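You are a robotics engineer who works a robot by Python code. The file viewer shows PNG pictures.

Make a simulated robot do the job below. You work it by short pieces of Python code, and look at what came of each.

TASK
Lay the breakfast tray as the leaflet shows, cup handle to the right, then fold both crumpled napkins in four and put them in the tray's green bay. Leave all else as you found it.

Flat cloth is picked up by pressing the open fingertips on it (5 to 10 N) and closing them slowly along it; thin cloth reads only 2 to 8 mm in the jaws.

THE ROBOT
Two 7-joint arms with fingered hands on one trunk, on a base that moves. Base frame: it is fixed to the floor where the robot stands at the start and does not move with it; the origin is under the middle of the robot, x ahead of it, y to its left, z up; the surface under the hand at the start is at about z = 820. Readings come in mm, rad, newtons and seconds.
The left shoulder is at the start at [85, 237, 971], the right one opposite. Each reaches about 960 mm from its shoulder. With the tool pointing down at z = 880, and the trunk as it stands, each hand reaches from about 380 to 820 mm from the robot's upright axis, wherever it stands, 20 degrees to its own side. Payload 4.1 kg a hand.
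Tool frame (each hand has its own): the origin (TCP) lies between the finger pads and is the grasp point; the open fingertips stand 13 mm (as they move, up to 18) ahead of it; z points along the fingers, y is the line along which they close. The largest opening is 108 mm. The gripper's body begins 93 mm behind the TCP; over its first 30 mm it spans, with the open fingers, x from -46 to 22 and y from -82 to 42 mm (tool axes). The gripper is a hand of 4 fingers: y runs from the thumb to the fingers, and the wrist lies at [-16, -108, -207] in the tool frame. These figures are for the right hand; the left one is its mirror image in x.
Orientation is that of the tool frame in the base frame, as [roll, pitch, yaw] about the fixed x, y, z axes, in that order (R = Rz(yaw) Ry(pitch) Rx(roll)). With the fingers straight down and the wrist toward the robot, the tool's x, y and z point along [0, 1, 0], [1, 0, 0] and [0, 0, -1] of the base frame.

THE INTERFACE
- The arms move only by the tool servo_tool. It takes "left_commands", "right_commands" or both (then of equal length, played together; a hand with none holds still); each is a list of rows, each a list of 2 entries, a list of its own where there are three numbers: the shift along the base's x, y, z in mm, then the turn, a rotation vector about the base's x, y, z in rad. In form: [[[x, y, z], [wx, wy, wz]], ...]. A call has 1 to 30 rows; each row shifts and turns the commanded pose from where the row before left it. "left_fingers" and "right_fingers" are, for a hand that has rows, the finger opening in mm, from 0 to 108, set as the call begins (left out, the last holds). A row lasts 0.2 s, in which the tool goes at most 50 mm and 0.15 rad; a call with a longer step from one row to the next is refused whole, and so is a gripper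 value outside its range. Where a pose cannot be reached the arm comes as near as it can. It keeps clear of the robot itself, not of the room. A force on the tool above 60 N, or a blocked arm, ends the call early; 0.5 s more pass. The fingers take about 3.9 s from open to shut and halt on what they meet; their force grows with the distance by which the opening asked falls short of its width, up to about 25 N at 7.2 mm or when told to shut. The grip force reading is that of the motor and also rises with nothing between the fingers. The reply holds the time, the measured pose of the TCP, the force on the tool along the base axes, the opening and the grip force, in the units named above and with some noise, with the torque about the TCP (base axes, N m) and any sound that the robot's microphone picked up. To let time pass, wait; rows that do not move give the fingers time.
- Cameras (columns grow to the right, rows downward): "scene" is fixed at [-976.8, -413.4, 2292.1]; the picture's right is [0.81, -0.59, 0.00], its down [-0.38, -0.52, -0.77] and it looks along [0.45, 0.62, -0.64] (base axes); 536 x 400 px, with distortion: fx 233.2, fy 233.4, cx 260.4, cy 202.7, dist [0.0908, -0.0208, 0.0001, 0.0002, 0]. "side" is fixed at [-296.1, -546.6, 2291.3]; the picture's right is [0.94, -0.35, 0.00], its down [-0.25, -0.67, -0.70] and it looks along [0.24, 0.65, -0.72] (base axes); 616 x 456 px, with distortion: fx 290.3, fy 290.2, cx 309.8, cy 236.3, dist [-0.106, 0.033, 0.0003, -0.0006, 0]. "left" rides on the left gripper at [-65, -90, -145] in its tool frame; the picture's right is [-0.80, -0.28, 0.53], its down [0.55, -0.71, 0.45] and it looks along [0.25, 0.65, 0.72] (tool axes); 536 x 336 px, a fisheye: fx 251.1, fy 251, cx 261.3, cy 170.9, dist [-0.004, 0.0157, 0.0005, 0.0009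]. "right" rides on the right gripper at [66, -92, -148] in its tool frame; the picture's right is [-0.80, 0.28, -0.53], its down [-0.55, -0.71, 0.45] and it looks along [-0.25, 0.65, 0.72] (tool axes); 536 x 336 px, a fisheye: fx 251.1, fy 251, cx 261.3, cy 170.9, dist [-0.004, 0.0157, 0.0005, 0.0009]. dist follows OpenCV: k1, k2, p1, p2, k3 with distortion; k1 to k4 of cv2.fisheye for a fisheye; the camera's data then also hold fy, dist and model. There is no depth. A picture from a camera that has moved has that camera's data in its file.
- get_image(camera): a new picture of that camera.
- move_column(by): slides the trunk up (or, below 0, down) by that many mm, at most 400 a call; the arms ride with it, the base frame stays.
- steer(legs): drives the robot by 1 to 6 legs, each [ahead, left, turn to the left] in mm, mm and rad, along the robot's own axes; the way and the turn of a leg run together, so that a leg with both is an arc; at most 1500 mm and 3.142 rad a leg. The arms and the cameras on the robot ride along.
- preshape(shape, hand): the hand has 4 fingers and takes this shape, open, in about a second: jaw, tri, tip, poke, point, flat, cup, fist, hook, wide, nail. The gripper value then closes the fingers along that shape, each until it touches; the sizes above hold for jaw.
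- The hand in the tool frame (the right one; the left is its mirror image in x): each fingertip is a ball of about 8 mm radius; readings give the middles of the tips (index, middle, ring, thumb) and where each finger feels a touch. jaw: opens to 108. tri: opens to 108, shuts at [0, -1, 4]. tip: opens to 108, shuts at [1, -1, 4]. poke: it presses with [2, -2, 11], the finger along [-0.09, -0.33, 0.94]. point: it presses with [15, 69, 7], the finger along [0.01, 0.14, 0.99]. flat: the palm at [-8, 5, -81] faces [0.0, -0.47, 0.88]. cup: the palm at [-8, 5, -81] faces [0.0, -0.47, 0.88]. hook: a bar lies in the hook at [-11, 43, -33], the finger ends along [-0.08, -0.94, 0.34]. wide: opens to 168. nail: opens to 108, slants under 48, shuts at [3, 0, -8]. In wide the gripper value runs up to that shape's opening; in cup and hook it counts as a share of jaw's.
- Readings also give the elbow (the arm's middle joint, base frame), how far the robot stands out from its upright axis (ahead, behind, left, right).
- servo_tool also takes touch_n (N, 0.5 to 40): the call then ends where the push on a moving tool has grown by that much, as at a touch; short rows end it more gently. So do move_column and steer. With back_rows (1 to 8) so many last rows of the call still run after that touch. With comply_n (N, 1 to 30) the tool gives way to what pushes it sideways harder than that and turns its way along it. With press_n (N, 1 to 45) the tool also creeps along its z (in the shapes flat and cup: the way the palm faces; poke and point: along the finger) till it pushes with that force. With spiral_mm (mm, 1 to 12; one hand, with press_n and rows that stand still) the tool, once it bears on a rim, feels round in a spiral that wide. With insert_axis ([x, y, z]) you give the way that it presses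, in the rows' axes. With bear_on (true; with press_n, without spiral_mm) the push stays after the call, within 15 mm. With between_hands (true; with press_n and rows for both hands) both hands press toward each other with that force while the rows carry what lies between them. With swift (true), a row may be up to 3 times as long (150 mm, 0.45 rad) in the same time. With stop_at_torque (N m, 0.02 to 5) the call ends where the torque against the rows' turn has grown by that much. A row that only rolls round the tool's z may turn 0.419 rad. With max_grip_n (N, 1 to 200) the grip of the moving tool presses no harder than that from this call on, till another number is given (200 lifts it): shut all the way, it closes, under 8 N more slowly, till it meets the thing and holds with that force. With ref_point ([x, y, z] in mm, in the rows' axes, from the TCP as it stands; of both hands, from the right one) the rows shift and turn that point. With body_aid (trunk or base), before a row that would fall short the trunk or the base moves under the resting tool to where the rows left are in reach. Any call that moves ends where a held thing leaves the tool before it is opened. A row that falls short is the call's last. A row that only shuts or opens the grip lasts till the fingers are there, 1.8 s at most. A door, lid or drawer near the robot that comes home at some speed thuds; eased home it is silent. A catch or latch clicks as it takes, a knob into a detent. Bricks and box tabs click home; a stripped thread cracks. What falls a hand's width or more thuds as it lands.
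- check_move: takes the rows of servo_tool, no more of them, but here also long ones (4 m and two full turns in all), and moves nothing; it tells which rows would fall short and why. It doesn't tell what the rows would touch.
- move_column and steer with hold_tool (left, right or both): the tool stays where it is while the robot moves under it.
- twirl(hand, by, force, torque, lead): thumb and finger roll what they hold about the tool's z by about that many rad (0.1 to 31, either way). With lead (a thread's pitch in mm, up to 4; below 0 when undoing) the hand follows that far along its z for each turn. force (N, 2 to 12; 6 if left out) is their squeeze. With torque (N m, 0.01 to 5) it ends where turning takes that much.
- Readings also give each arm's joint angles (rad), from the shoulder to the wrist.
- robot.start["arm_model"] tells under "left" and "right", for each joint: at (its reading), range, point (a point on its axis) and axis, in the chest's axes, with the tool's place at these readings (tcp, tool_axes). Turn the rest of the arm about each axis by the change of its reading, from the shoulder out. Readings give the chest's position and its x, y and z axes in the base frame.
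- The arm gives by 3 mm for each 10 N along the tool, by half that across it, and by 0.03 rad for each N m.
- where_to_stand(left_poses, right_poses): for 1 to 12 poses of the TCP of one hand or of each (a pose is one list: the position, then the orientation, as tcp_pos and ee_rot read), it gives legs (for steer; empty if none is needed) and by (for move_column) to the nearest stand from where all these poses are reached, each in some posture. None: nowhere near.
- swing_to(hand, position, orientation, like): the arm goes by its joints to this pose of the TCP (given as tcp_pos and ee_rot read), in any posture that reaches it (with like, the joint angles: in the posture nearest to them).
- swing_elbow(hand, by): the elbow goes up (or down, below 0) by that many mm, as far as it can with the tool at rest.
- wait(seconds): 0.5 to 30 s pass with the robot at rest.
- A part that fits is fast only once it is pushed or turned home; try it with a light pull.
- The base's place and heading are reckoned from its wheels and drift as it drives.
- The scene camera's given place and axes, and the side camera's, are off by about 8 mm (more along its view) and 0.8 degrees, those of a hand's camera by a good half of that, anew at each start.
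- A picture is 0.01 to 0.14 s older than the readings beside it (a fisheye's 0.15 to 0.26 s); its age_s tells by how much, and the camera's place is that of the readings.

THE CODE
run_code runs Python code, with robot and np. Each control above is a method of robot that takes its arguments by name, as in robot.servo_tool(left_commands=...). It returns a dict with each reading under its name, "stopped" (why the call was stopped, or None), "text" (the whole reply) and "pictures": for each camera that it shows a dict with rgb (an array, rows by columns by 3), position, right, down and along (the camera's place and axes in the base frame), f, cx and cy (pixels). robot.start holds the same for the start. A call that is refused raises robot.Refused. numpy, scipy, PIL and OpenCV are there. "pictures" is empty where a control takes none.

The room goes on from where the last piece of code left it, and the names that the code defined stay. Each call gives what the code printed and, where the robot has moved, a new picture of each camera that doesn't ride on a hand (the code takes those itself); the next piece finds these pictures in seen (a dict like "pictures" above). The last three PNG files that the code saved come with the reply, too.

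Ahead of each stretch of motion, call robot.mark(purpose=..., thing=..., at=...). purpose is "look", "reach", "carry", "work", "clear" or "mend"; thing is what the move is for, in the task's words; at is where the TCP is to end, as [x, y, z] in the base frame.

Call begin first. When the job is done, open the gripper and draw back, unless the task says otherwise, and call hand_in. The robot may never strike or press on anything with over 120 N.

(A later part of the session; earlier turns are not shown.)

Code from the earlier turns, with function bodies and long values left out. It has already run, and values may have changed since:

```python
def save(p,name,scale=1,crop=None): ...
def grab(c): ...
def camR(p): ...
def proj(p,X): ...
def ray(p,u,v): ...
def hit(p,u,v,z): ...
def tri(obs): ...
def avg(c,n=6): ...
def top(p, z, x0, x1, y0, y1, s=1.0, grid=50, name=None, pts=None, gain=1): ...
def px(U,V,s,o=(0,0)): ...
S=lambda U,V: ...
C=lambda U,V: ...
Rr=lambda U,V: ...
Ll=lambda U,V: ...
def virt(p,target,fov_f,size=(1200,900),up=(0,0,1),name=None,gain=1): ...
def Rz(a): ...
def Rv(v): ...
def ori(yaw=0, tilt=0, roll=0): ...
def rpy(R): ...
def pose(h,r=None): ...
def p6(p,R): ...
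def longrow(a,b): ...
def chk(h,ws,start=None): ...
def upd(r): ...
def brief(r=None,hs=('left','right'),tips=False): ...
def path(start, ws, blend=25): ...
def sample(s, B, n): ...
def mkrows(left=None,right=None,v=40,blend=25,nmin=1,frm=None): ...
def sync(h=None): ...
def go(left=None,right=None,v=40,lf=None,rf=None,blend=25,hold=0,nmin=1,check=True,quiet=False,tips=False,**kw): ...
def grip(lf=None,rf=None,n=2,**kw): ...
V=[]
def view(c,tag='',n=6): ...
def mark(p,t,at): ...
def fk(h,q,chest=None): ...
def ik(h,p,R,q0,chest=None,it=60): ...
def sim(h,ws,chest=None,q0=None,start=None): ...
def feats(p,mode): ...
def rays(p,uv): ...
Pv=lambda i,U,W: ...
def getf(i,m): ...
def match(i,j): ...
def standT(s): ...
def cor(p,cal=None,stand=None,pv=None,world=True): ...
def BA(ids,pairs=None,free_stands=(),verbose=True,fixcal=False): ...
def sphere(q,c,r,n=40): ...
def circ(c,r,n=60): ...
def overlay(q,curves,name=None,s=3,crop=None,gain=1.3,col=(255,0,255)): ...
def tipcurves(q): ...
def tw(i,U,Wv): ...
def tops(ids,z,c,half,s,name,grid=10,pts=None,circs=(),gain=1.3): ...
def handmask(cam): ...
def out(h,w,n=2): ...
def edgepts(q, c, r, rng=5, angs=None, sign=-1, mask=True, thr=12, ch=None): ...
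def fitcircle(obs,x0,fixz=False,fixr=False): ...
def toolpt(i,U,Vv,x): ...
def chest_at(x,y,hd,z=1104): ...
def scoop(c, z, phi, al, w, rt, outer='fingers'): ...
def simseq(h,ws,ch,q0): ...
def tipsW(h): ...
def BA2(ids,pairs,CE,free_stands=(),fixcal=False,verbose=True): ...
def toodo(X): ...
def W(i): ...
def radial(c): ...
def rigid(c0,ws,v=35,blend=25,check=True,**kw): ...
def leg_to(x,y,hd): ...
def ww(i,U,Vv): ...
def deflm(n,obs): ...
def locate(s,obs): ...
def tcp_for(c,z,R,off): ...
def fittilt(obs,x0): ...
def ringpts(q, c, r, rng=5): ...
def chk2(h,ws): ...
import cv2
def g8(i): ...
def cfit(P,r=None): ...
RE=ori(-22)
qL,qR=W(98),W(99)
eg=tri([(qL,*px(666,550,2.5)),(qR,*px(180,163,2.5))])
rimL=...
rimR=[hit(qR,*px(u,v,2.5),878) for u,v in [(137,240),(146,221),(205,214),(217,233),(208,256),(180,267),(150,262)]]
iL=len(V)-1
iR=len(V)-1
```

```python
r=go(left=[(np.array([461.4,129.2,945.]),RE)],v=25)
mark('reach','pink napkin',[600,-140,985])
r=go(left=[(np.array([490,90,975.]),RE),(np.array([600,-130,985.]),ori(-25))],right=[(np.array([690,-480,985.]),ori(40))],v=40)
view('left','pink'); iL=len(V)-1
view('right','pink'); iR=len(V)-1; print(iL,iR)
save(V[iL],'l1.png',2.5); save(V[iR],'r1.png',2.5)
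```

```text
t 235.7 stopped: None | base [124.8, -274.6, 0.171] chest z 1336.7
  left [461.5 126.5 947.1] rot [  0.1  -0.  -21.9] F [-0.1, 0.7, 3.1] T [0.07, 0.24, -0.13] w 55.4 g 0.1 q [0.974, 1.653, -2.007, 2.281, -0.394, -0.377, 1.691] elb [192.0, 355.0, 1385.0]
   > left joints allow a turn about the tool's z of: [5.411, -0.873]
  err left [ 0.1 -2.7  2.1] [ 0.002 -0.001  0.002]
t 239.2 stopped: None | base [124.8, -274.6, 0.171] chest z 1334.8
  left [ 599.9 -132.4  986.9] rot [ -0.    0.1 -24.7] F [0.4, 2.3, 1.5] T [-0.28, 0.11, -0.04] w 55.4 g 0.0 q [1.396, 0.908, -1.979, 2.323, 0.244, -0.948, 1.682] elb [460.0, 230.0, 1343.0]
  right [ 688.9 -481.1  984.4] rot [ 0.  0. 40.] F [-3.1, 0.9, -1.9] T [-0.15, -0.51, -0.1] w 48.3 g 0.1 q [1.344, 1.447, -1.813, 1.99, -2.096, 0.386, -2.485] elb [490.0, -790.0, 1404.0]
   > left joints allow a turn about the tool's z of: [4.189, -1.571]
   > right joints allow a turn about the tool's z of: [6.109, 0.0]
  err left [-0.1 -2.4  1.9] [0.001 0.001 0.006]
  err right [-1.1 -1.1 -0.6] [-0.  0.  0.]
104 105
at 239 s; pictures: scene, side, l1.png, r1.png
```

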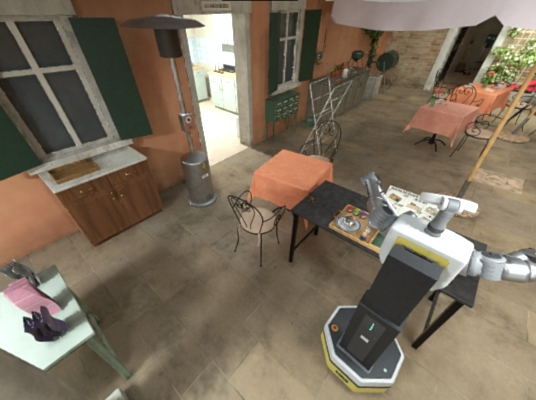

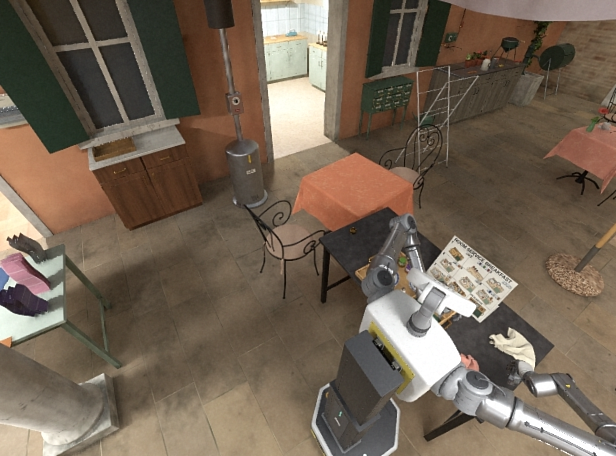

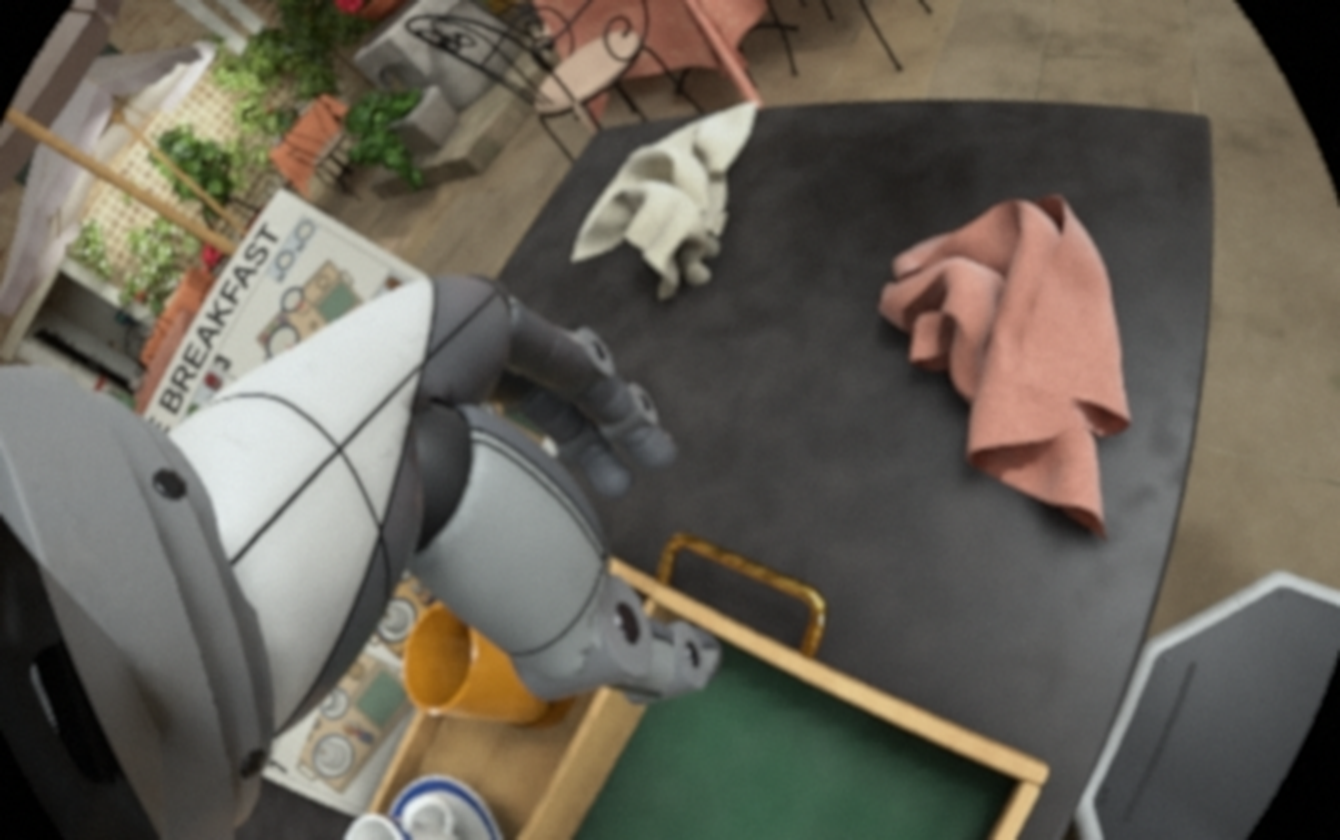

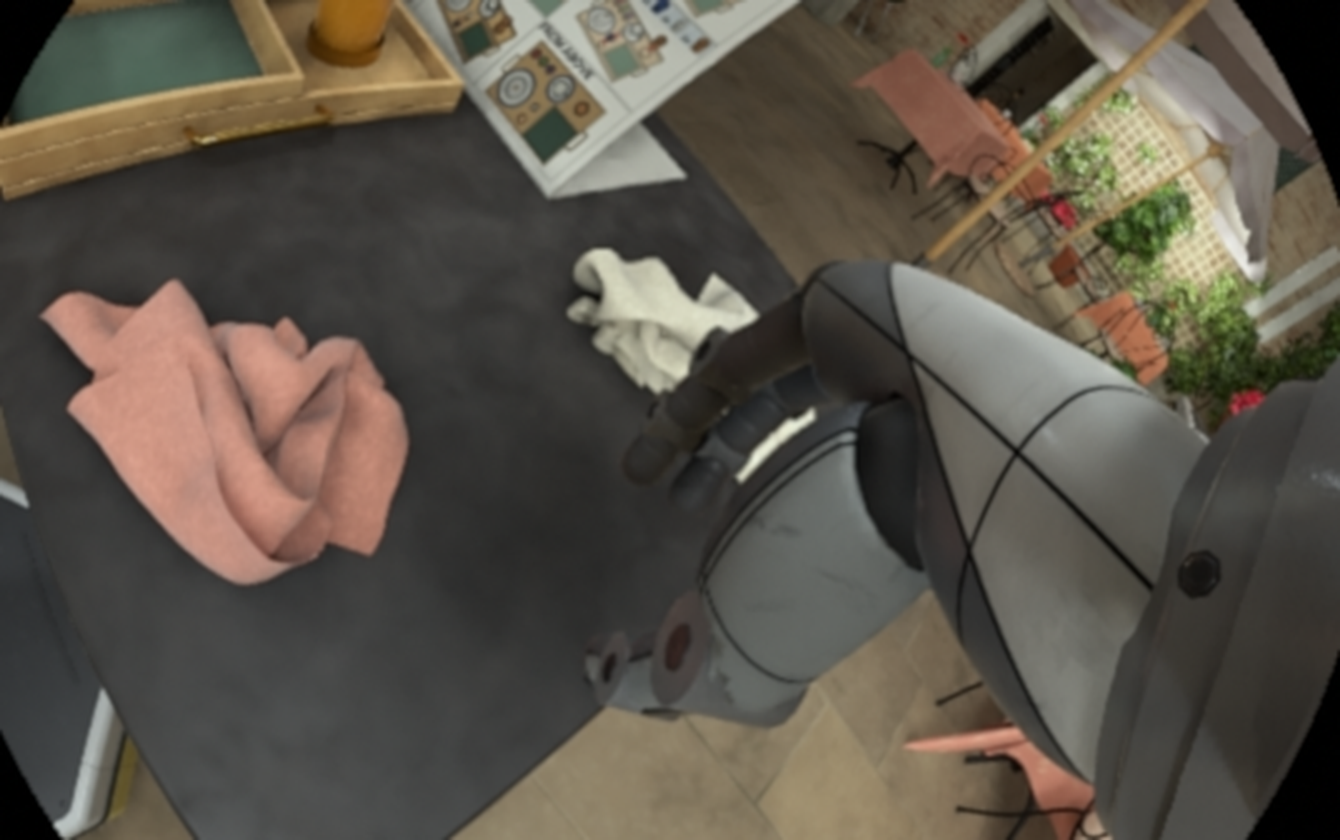

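```python
from PIL import Image
def crop_enh(i,box,s,name,gamma=1.0,sharp=1.0):
    im=np.clip(V[i]['rgb'],0,255).astype(np.float32)[box[1]:box[3],box[0]:box[2]]
    im=cv2.resize(im,None,fx=s,fy=s,interpolation=cv2.INTER_LANCZOS4)
    bl=cv2.GaussianBlur(im,(0,0),s*1.3)
    im=im+sharp*(im-bl)
    im=np.clip(im/np.percentile(im,99.5),0,1)**gamma*255
    Image.fromarray(im.astype(np.uint8)).save(name)
view('left','pink',n=16); view('right','pink',n=16); print(len(V)-2,len(V)-1)
crop_enh(106,(340,65,470,225),7,'a.png',1.0,1.2)
crop_enh(107,(5,100,175,245),7,'b.png',1.0,1.2)
ims=[top(W(i),830,470,760,-470,-200,s=2.5,grid=50) for i in (106,107,26)]
print(type(ims[0]))
try:
    Image.fromarray(np.hstack([np.array(x) for x in ims])).save('c.png')
except Exception as e: print(e)
```

```text
106 107
<class 'numpy.ndarray'>
at 239 s; pictures: a.png, b.png
```

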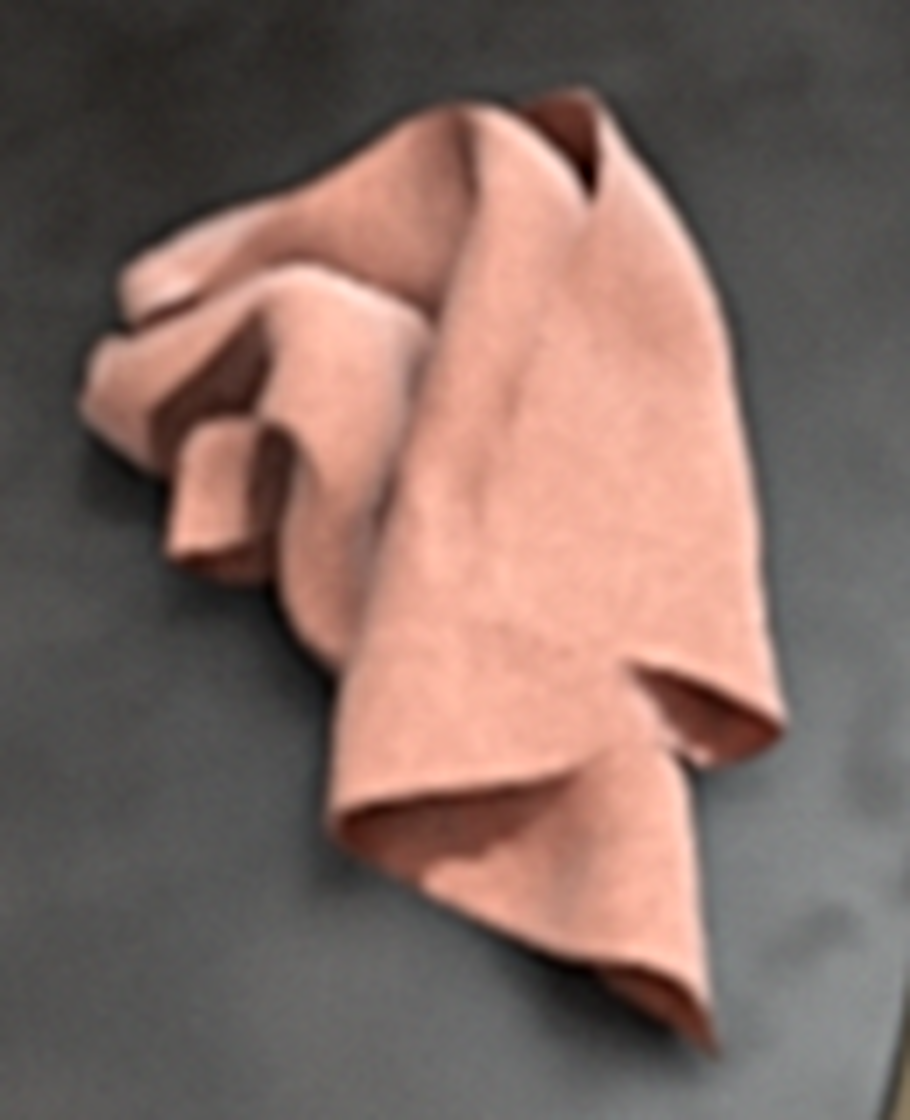

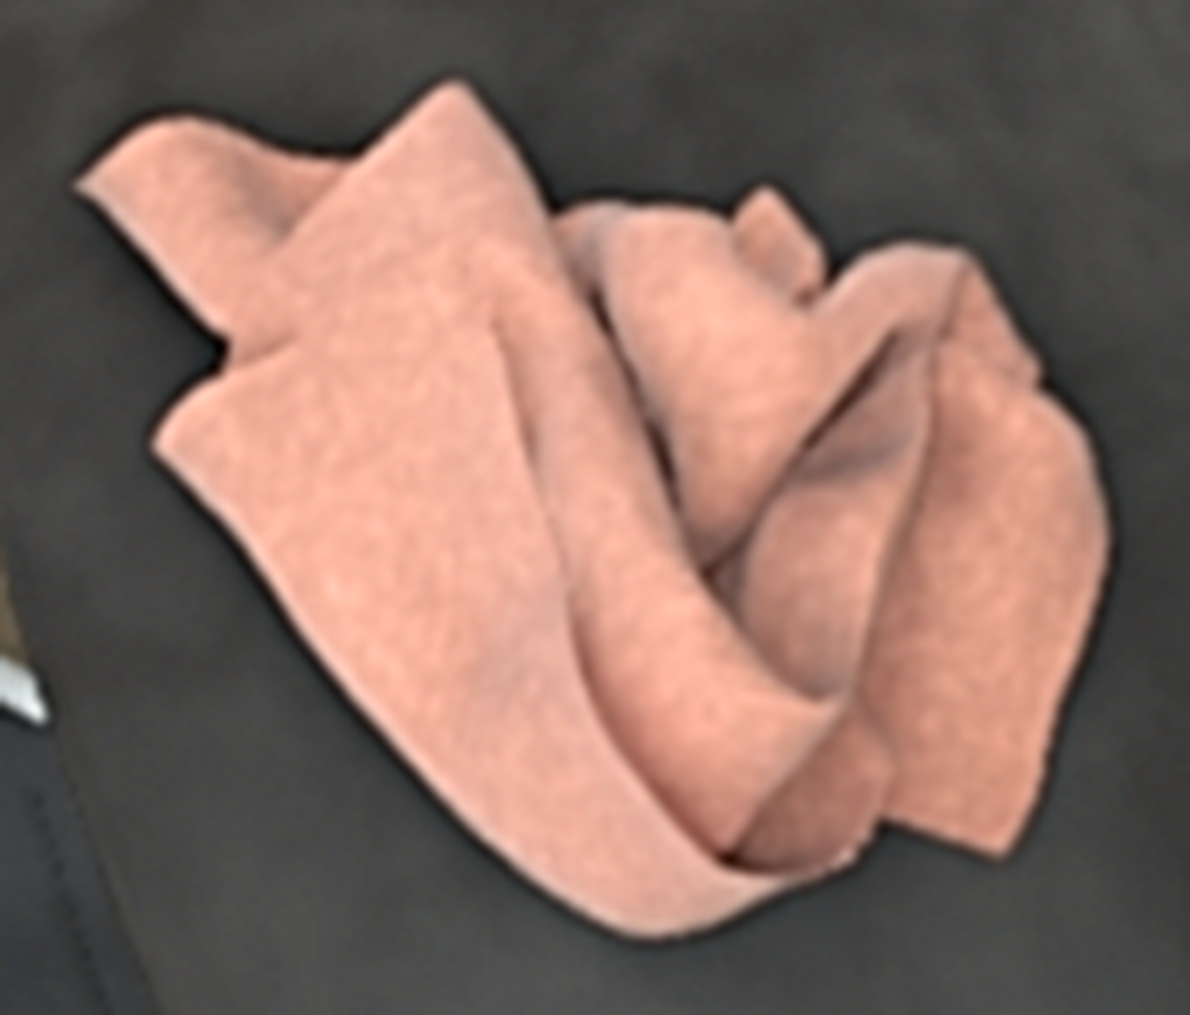

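```python
qL,qR=W(106),W(107)
oa=(340,65); ob=(5,100)
def T2(a,b,qa=None,qb=None,oa_=None,ob_=None,s=7):
    X,res=tri([(qL,*px(*a,s,oa)),(qR,*px(*b,s,ob))]); return np.round(X,1),np.round(np.array(res).ravel(),1)
for nm,a_,b_ in [('A',(717,1052),(78,185)),('fold1',(333,825),(455,78)),('fold2',(785,735),(155,445)),('tab',(168,555),(765,187)),('ridge',(470,105),(835,705)),('far',(85,400),(960,255)),('rt',(590,90),(760,890))]:
    print(nm,*T2(a_,b_))
print('B',np.round(hit(qR,*px(1005,855,7,ob),823),1),np.round(hit(qR,*px(880,820,7,ob),823),1),np.round(hit(qR,*px(1110,530,7,ob),825),1),np.round(hit(qR,*px(1038,375,7,ob),825),1))
top(qR,830,470,760,-480,-200,s=3,grid=50,name='b.png',gain=1.2)
top(qL,830,470,760,-480,-200,s=3,grid=50,name='a.png',gain=1.2)
top(W(26),830,470,760,-480,-200,s=3,grid=50,name='c.png',gain=1.0)
```

```text
A [ 498.2 -250.7  828.7] [-0.2 -0.  -0.2  0.1]
fold1 [ 579.4 -249.8  840.6] [-0.2 -0.1 -0.1  0.1]
fold2 [ 513.1 -310.4  828.8] [-0.1 -0.  -0.1  0. ]
tab [ 639.3 -285.7  839.4] [ 0.  0.  0. -0.]
ridge [ 621.8 -400.2  864.5] [-1.3 -0.3 -1.5  1. ]
far [ 674.1 -310.2  843.3] [ 0.2  0.1  0.2 -0.1]
rt [ 602.6 -422.6  854.8] [-1.2 -0.2 -1.4  0.9]
B [ 652.  -420.7  823. ] [ 632.  -408.3  823. ] [ 692.6 -365.5  825. ] [ 688.4 -329.6  825. ]
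at 239 s; pictures: b.png, a.png, c.png
```

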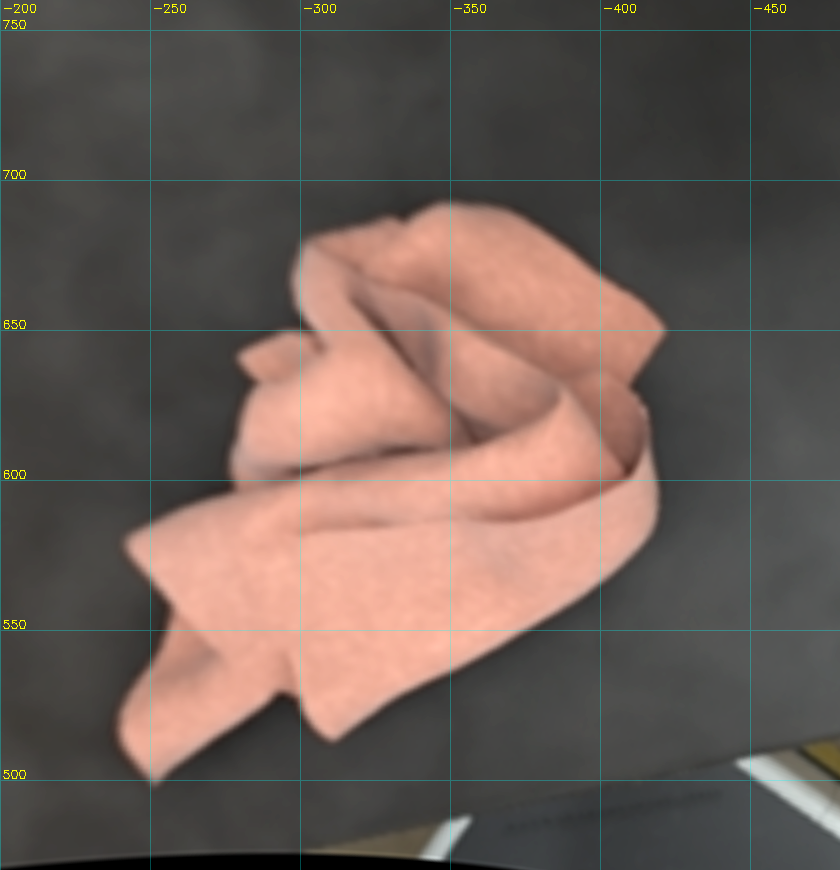

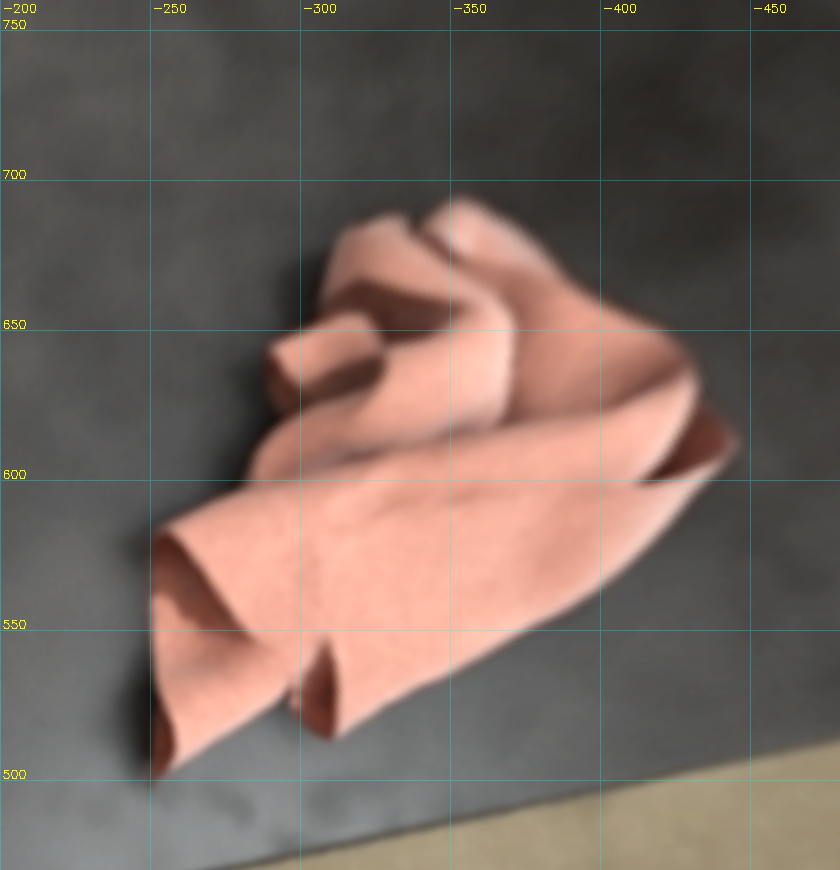

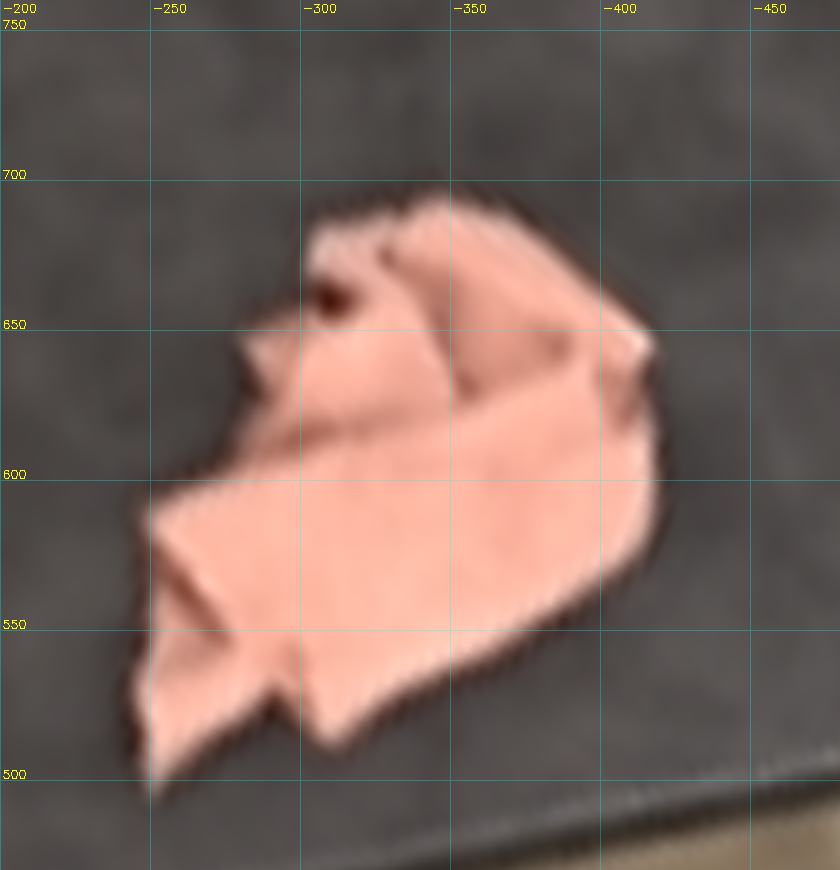

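```python
qL,qR=W(104),W(105)
print('table corner',np.round(hit(qL,*px(1209,117,2.5),820),1))
E=[hit(qL,*px(u,v,2.5),820) for u,v in [(1212,250),(1200,400),(1170,560),(1100,765)]]; print(np.round(E,1))
E2=[hit(qR,*px(u,v,2.5),820) for u,v in [(450,835),(520,775),(595,712),(190,835),(100,685),(30,510)]]; print(np.round(E2,1))
print('bay outer near right',np.round(hit(qL,*px(1047,770,2.5),867),1),'handle',np.round([hit(qL,*px(u,v,2.5),845) for u,v in [(677,537),(822,603)]],1))
for yw in (40,48,55,62):
    for tl,rl in ((0,0),(0,-8),(0,8)):
        print(yw,tl,rl,chk2('right',[(np.array([664,-394,880.]),ori(yw,tl,rl)),(np.array([664,-394,832.]),ori(yw,tl,rl))])[:110])
print(chk2('left',[(np.array([518,-257,880.]),ori(-12)),(np.array([518,-257,832.]),ori(-12))]))
```

```text
table corner [ 533.5 -577.9  820. ]
[[ 505.6 -449.8  820. ]
 [ 483.1 -346.7  820. ]
 [ 463.3 -260.   820. ]
 [ 440.9 -161.1  820. ]]
[[ 631.7 -562.1  820. ]
 [ 678.4 -550.9  820. ]
 [ 732.8 -539.9  820. ]
 [ 519.1 -516.5  820. ]
 [ 502.9 -442.4  820. ]
 [ 485.2 -354.4  820. ]]
bay outer near right [ 464.2 -146.5  867. ] handle [[ 695.1 -127.6  845. ]
 [ 599.1 -147.3  845. ]]
40 0 0 every row is in reach
40 0 -8 every row is in reach
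40 0 8 every row is in reach
48 0 0 every row is in reach
48 0 -8 every row is in reach
48 0 8 every row is in reach
55 0 0 every row is in reach
55 0 -8 every row is in reach
55 0 8 every row is in reach
62 0 0 every row is in reach
62 0 -8 every row is in reach
62 0 8 every row is in reach
every row is in reach
at 239 s; pictures: scene, side
```

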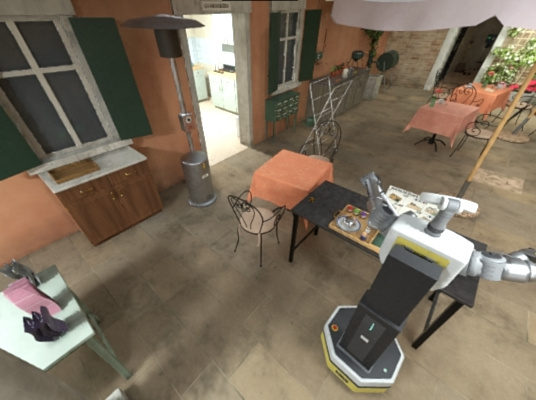

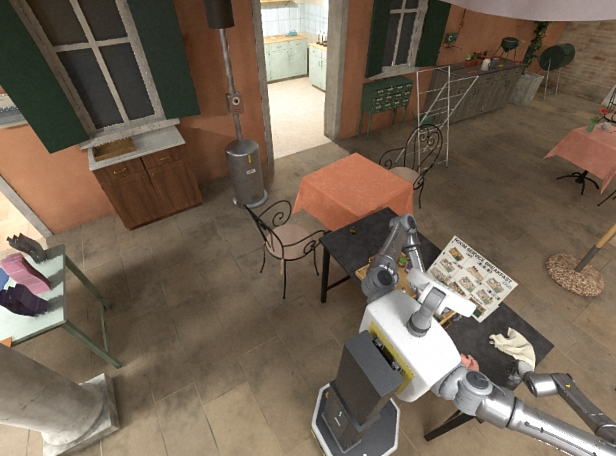

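```python
TC=np.array([533.5,-580.]); TA=np.radians(12.4); Uh=np.array([np.cos(TA),np.sin(TA)]); Vh=np.array([-np.sin(TA),np.cos(TA)])
def uv(u,v,z): return np.array([*(TC+u*Uh+v*Vh),z],float)
def touv(P): P=np.array(P,float); return np.round(np.array([(P[:2]-TC)@Uh,(P[:2]-TC)@Vh,*P[2:]]),1)
mark('reach','pink napkin',[518,-257,832])
RA=ori(-12); RB=ori(54)
r=go(left=[(np.array([540,-235,930.]),ori(-15)),(np.array([518,-255,880.]),RA)],right=[(np.array([668,-405,915.]),RB),(np.array([663,-393,885.]),RB)],v=30,lf=30,rf=34,tips=True)
view('left','pink pregrasp',n=12); iL=len(V)-1
view('right','pink pregrasp',n=12); iR=len(V)-1; print(iL,iR)
crop_enh(iL,(200,20,536,336),3.3,'a.png',1,0.8); crop_enh(iR,(20,60,356,336),3.3,'b.png',1,0.8)
```

```text
t 241.5 stopped: None | base [124.8, -274.6, 0.171] chest z 1335.6
  left [ 517.9 -258.   882.6] rot [  0.1   0.  -12.1] F [0.1, 1.4, 2.7] T [-0.02, 0.26, 0.04] w 30.9 g 0.1 q [1.14, 0.407, -2.005, 2.192, 0.136, -1.477, 2.011] elb [502.0, 93.0, 1187.0]
    tips [[-9.5, 22.6, 3.8], [9.3, 22.9, 3.5], [26.6, -7.5, -59.3], [1.1, -22.3, 2.7]]
  right [ 662.1 -393.7  885. ] rot [ 0.1 -0.2 53.8] F [-1.4, 1.0, -2.7] T [0.09, -0.46, -0.08] w 35.1 g 0.1 q [1.136, 1.152, -1.703, 1.888, -2.342, 0.384, -2.447] elb [549.0, -736.0, 1313.0]
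    tips [[9.4, 24.4, 4.6], [-9.0, 24.3, 3.5], [-26.9, -8.5, -59.9], [-1.9, -26.1, 3.3]]
   > left joints allow a turn about the tool's z of: [3.665, -1.047]
   > right joints allow a turn about the tool's z of: [6.283, -1.222]
  err left [-0.1 -3.   2.6] [ 0.002 -0.    -0.001]
  err right [-0.9 -0.7  0. ] [ 0.004 -0.001 -0.003]
108 109
at 241 s; pictures: scene, side, a.png, b.png
```

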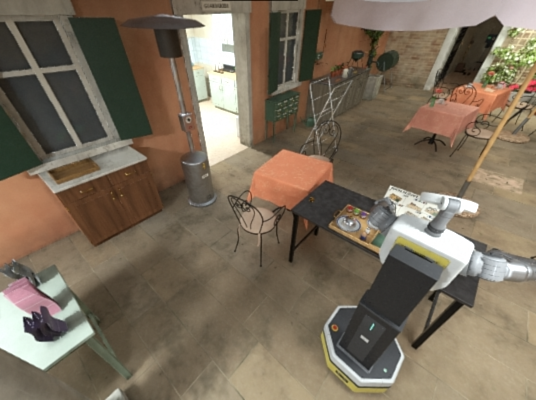

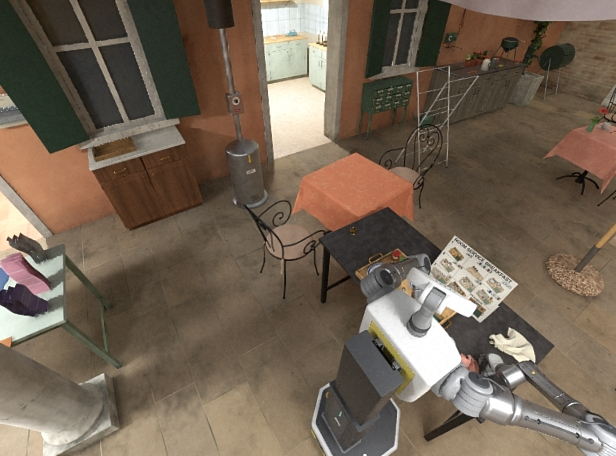

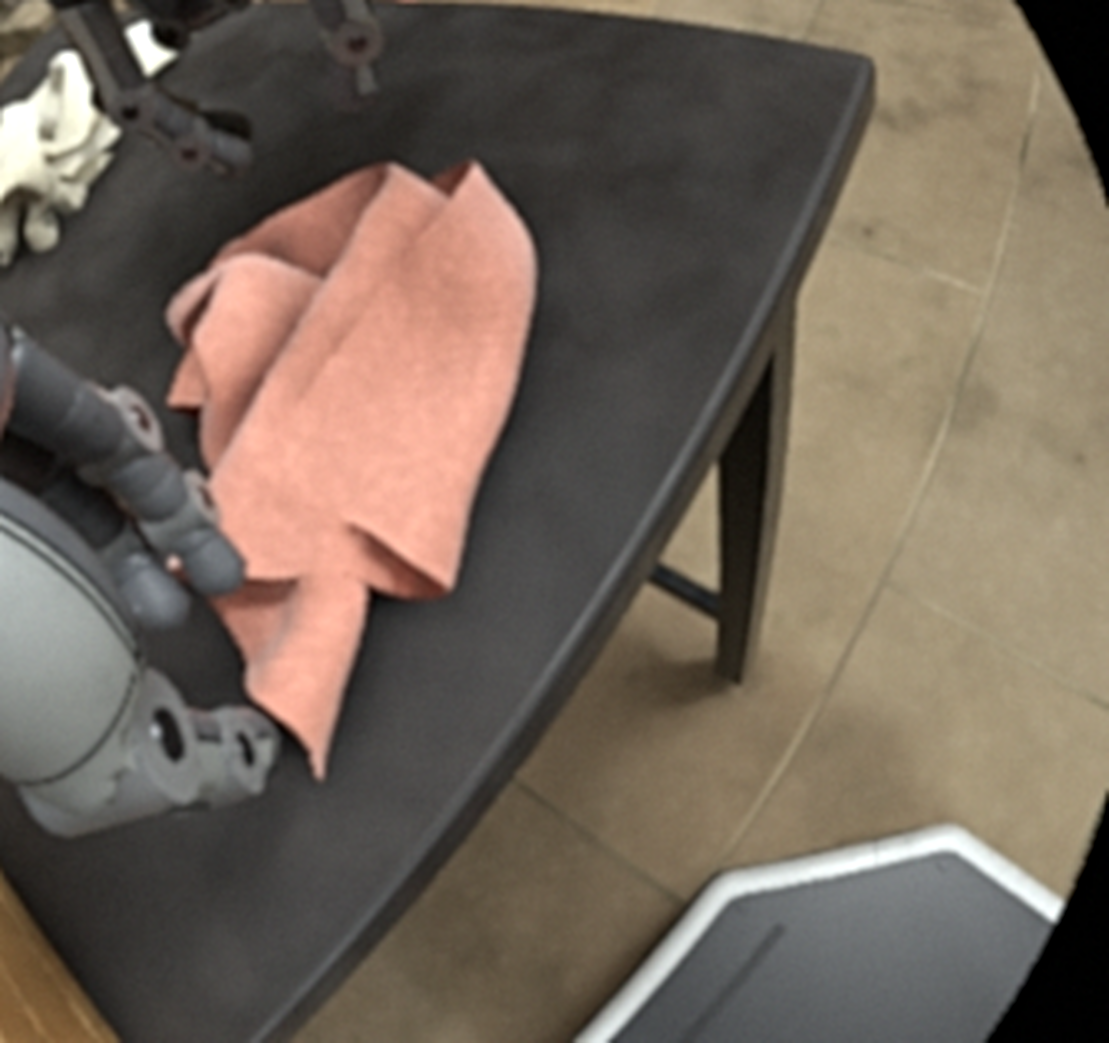

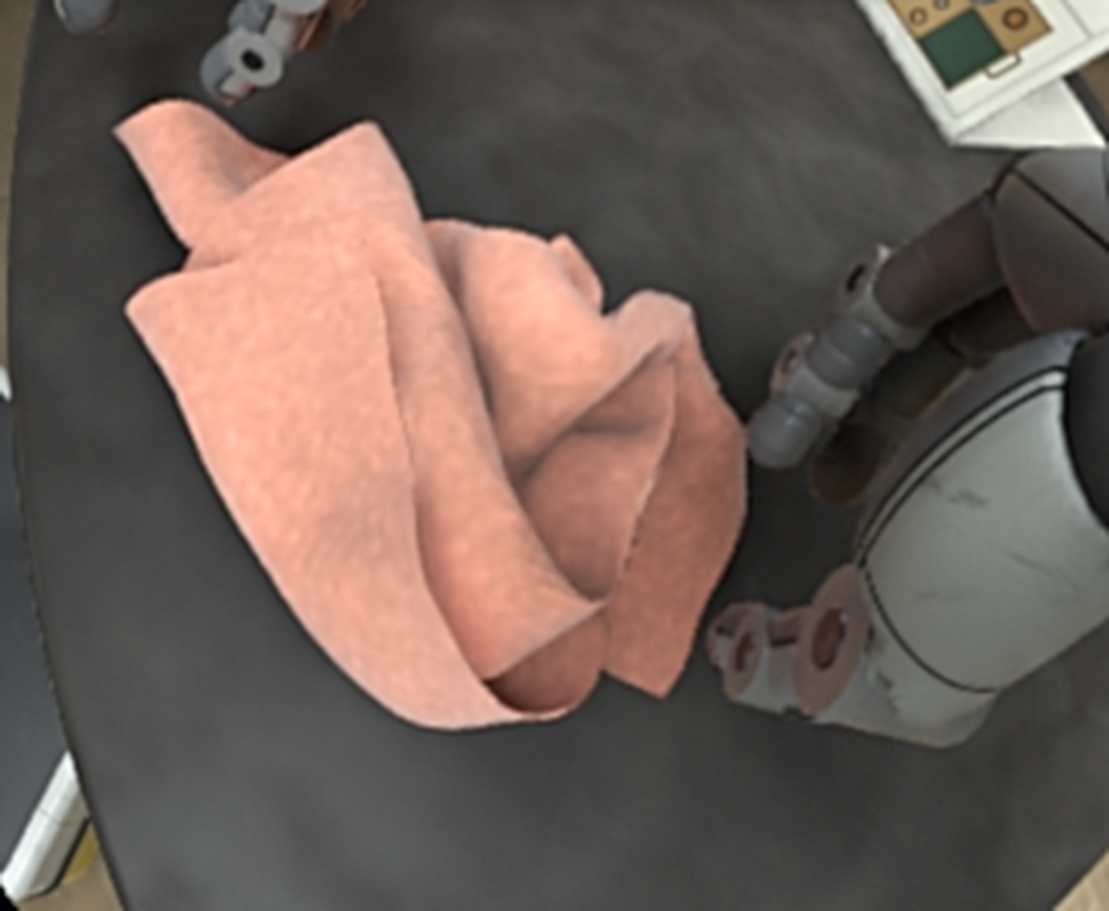

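```python
q7,q9,q8,q6=W(107),W(109),W(108),W(106)
print('B',tri([(q7,*px(1005,855,7,(5,100))),(q9,*px(665,697,3.3,(20,60)))]))
print('B edge',tri([(q7,*px(1110,530,7,(5,100))),(q9,*px(747,480,3.3,(20,60)))]))
print('A',tri([(q7,*px(78,185,7,(5,100))),(q9,*px(113,131,3.3,(20,60))),(q8,*px(320,781,3.3,(200,20))),(q6,*px(717,1052,7,(340,65)))]))
print('A arch',tri([(q9,*px(175,100,3.3,(20,60))),(q8,*px(247,690,3.3,(200,20))),(q6,*px(620,960,7,(340,65)))]))
def tipspots(h,P,Rm,w):
    s=1 if h=='right' else -1
    return [P+Rm@np.array(t) for t in ([9*s,w/2+7.5,4],[-9*s,w/2+7.5,4],[-1.5*s,-w/2-8,3])]
sp=tipspots('left',np.array([520,-259,832.]),RA,30)+tipspots('right',np.array([660,-392,832.]),RB,35)
print(np.round(sp,1))
cs=[circ(np.array([s_[0],s_[1],824]),7,24) for s_ in sp]
overlay(q9,cs,name='b.png',s=5,crop=(40,70,280,300),gain=1.1)
overlay(q8,cs,name='a.png',s=6,crop=(240,140,380,280),gain=1.1)
```

```text
B (array([ 652.16288143, -420.43494727,  824.35807925]), [array([ 0.2, -0.5]), array([-0.4,  0.6])])
B edge (array([ 694.36810636, -361.87453607,  823.08174677]), [array([ 0.1, -2. ]), array([-0.6,  2.6])])
A (array([ 497.95903206, -250.29625848,  827.83834637]), [array([-0.2,  0.2]), array([-0.8,  0.4]), array([-0.8, -1. ]), array([-0.3,  0.6])])
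A arch (array([ 520.7981283 , -252.48908494,  846.67367625]), [array([ 0.9, -0.6]), array([0.8, 2.5]), array([-0.2, -1.7])])
[[ 540.1 -272.5  828. ]
 [ 543.9 -254.9  828. ]
 [ 497.8 -252.8  829. ]
 [ 667.4 -366.5  828. ]
 [ 682.  -377.1  828. ]
 [ 646.2 -413.5  829. ]]
at 241 s; pictures: b.png, a.png
```

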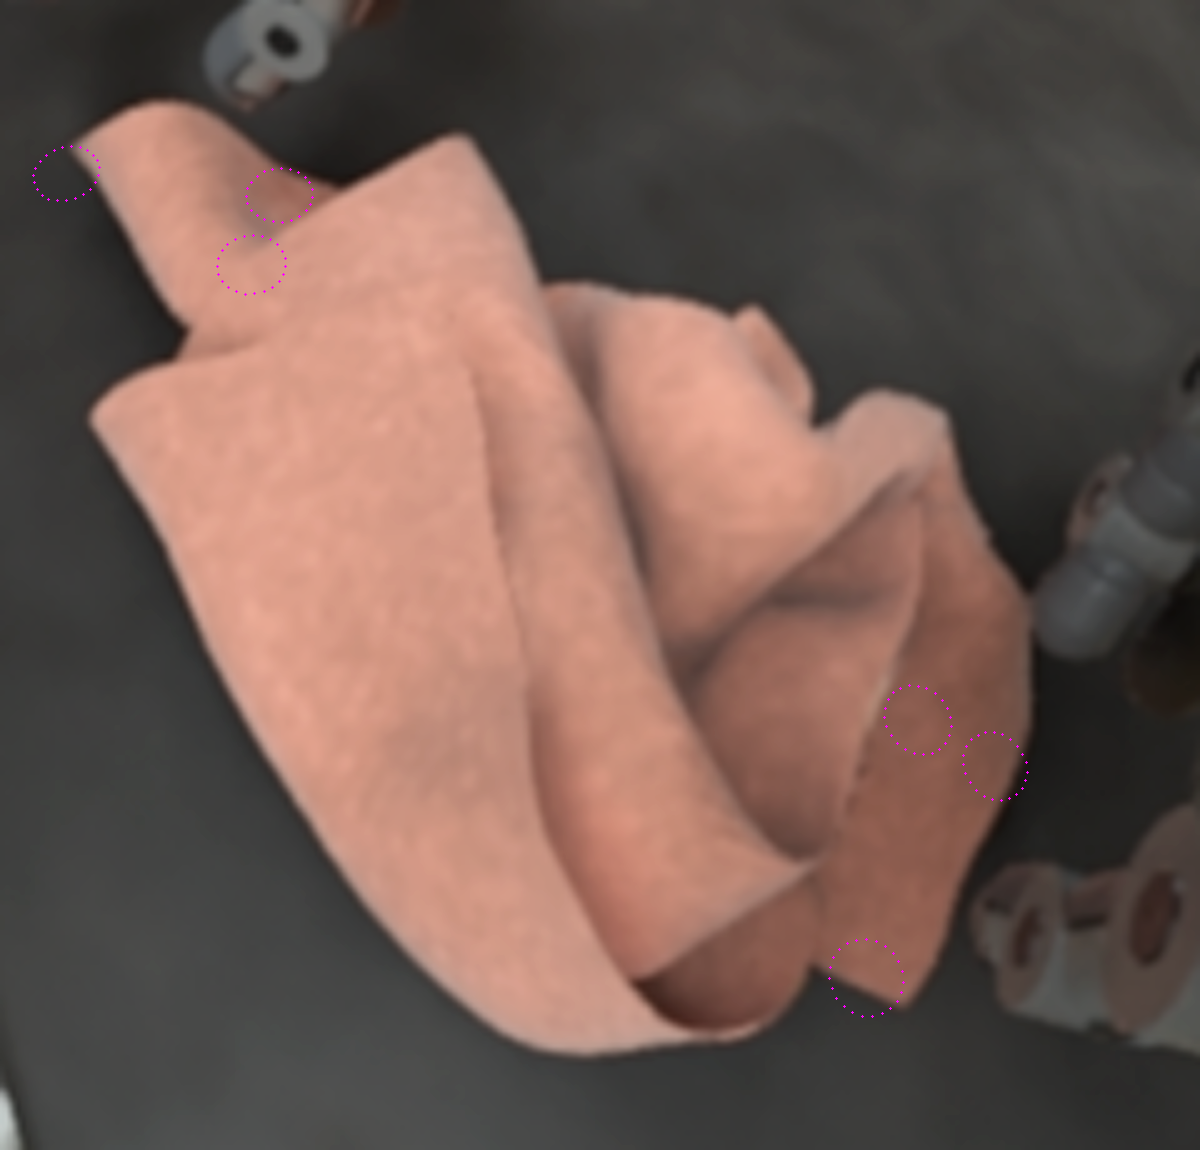

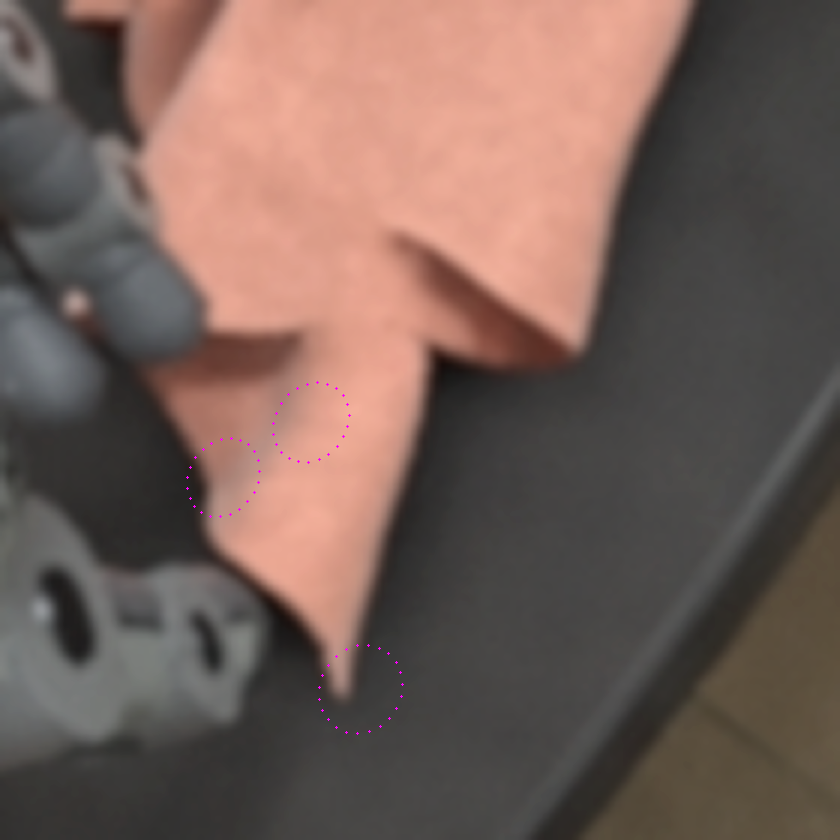

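```python
RA=ori(-4)
r=go(left=[(np.array([519,-256,836.]),RA)],right=[(np.array([662.8,-389,838.]),RB)],v=15)
Z=lambda n:[[[0,0,0],[0,0,0]]]*n
mark('work','pink napkin',[519,-259,832])
r=robot.servo_tool(left_commands=Z(4),right_commands=Z(4),press_n=6); upd(r); brief(r,tips=True)
r=robot.servo_tool(left_commands=Z(8),right_commands=Z(8),left_fingers=0,right_fingers=0,press_n=6,max_grip_n=20); upd(r); brief(r,tips=True)
view('left','pink pinched',n=8); iL=len(V)-1
view('right','pink pinched',n=8); iR=len(V)-1; print(iL,iR)
crop_enh(iL,(200,20,536,336),3.3,'a.png',1,0.8); crop_enh(iR,(20,60,356,336),3.3,'b.png',1,0.8)
```

```text
t 243.8 stopped: None | base [124.8, -274.6, 0.171] chest z 1335.7
  left [ 518.9 -258.9  838.1] rot [-0.2 -0.2 -3.9] F [-0.1, 1.7, 5.2] T [-0.09, 0.39, 0.0] w 30.9 g 0.0 q [1.042, 0.351, -2.012, 2.066, 0.11, -1.52, 2.101] elb [484.0, 80.0, 1148.0]
  right [ 662.7 -390.   838. ] rot [ 0.1 -0.2 53.8] F [-1.7, 0.7, -1.1] T [0.05, -0.48, -0.05] w 35.1 g 0.0 q [1.038, 1.079, -1.669, 1.794, -2.424, 0.361, -2.431] elb [551.0, -726.0, 1274.0]
   > left joints allow a turn about the tool's z of: [4.014, -1.047]
   > right joints allow a turn about the tool's z of: [6.283, -1.396]
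  err left [-0.1 -2.9  2.1] [-0.004 -0.003  0.002]
  err right [-0.1 -1.   0. ] [ 0.004 -0.001 -0.003]
t 245.0 stopped: None | base [124.8, -274.6, 0.171] chest z 1335.9
  left [ 518.5 -258.9  837.5] rot [-0.2 -0.2 -3.9] F [-0.6, 1.3, 4.4] T [-0.09, 0.25, -0.04] w 30.9 g 0.1 q [1.042, 0.351, -2.014, 2.061, 0.11, -1.517, 2.101] elb [484.0, 79.0, 1147.0]
    tips [[-9.5, 22.6, 3.8], [9.3, 22.9, 3.5], [26.6, -7.5, -59.3], [1.1, -22.3, 2.7]]
  right [ 662.9 -389.2  833. ] rot [ 0.1 -0.2 53.8] F [-1.9, -0.8, 8.1] T [0.0, -0.26, 0.01] w 35.7 g 0.0 q [1.03, 1.068, -1.669, 1.778, -2.428, 0.353, -2.431] elb [551.0, -723.0, 1270.0]
    tips [[8.3, 24.6, 4.3], [-9.9, 24.1, 4.7], [-26.9, -8.5, -59.9], [-1.9, -26.1, 3.3]]
   > left_mean force: [-0.46, 1.47, 4.68]
   > right_mean force: [-1.43, 0.32, 2.11]
   > left joints allow a turn about the tool's z of: [4.014, -1.047]
   > right joints allow a turn about the tool's z of: [6.283, -1.396]
t 249.1 stopped: None | base [124.8, -274.6, 0.171] chest z 1335.8
  left [ 518.7 -259.   833.6] rot [-0.3 -0.2 -3.9] F [-1.1, 1.5, 7.6] T [-0.01, 0.06, 0.03] w 0.0 g 19.8 q [1.035, 0.349, -2.016, 2.053, 0.103, -1.51, 2.1] elb [483.0, 80.0, 1145.0]
    tips [[-10.2, 3.5, 5.3], [10.7, -5.2, 0.2], [27.1, -4.4, -71.0], [-2.6, -4.7, 3.8]]
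  right [ 662.8 -389.4  833.3] rot [ 0.1 -0.2 53.8] F [-0.4, -1.0, 6.9] T [-0.07, -0.19, -0.03] w 0.0 g 20.2 q [1.031, 1.068, -1.669, 1.78, -2.428, 0.356, -2.431] elb [551.0, -724.0, 1270.0]
    tips [[10.5, 2.0, 4.8], [-9.7, -0.3, 4.5], [-27.5, -4.9, -71.0], [0.1, -10.0, 3.3]]
   > left_mean force: [-0.41, 0.73, 5.3]
   > right_mean force: [-0.93, -0.46, 5.83]
   > left joints allow a turn about the tool's z of: [4.014, -1.047]
   > right joints allow a turn about the tool's z of: [6.283, -1.396]
110 111
at 249 s; pictures: scene, side, a.png, b.png
```

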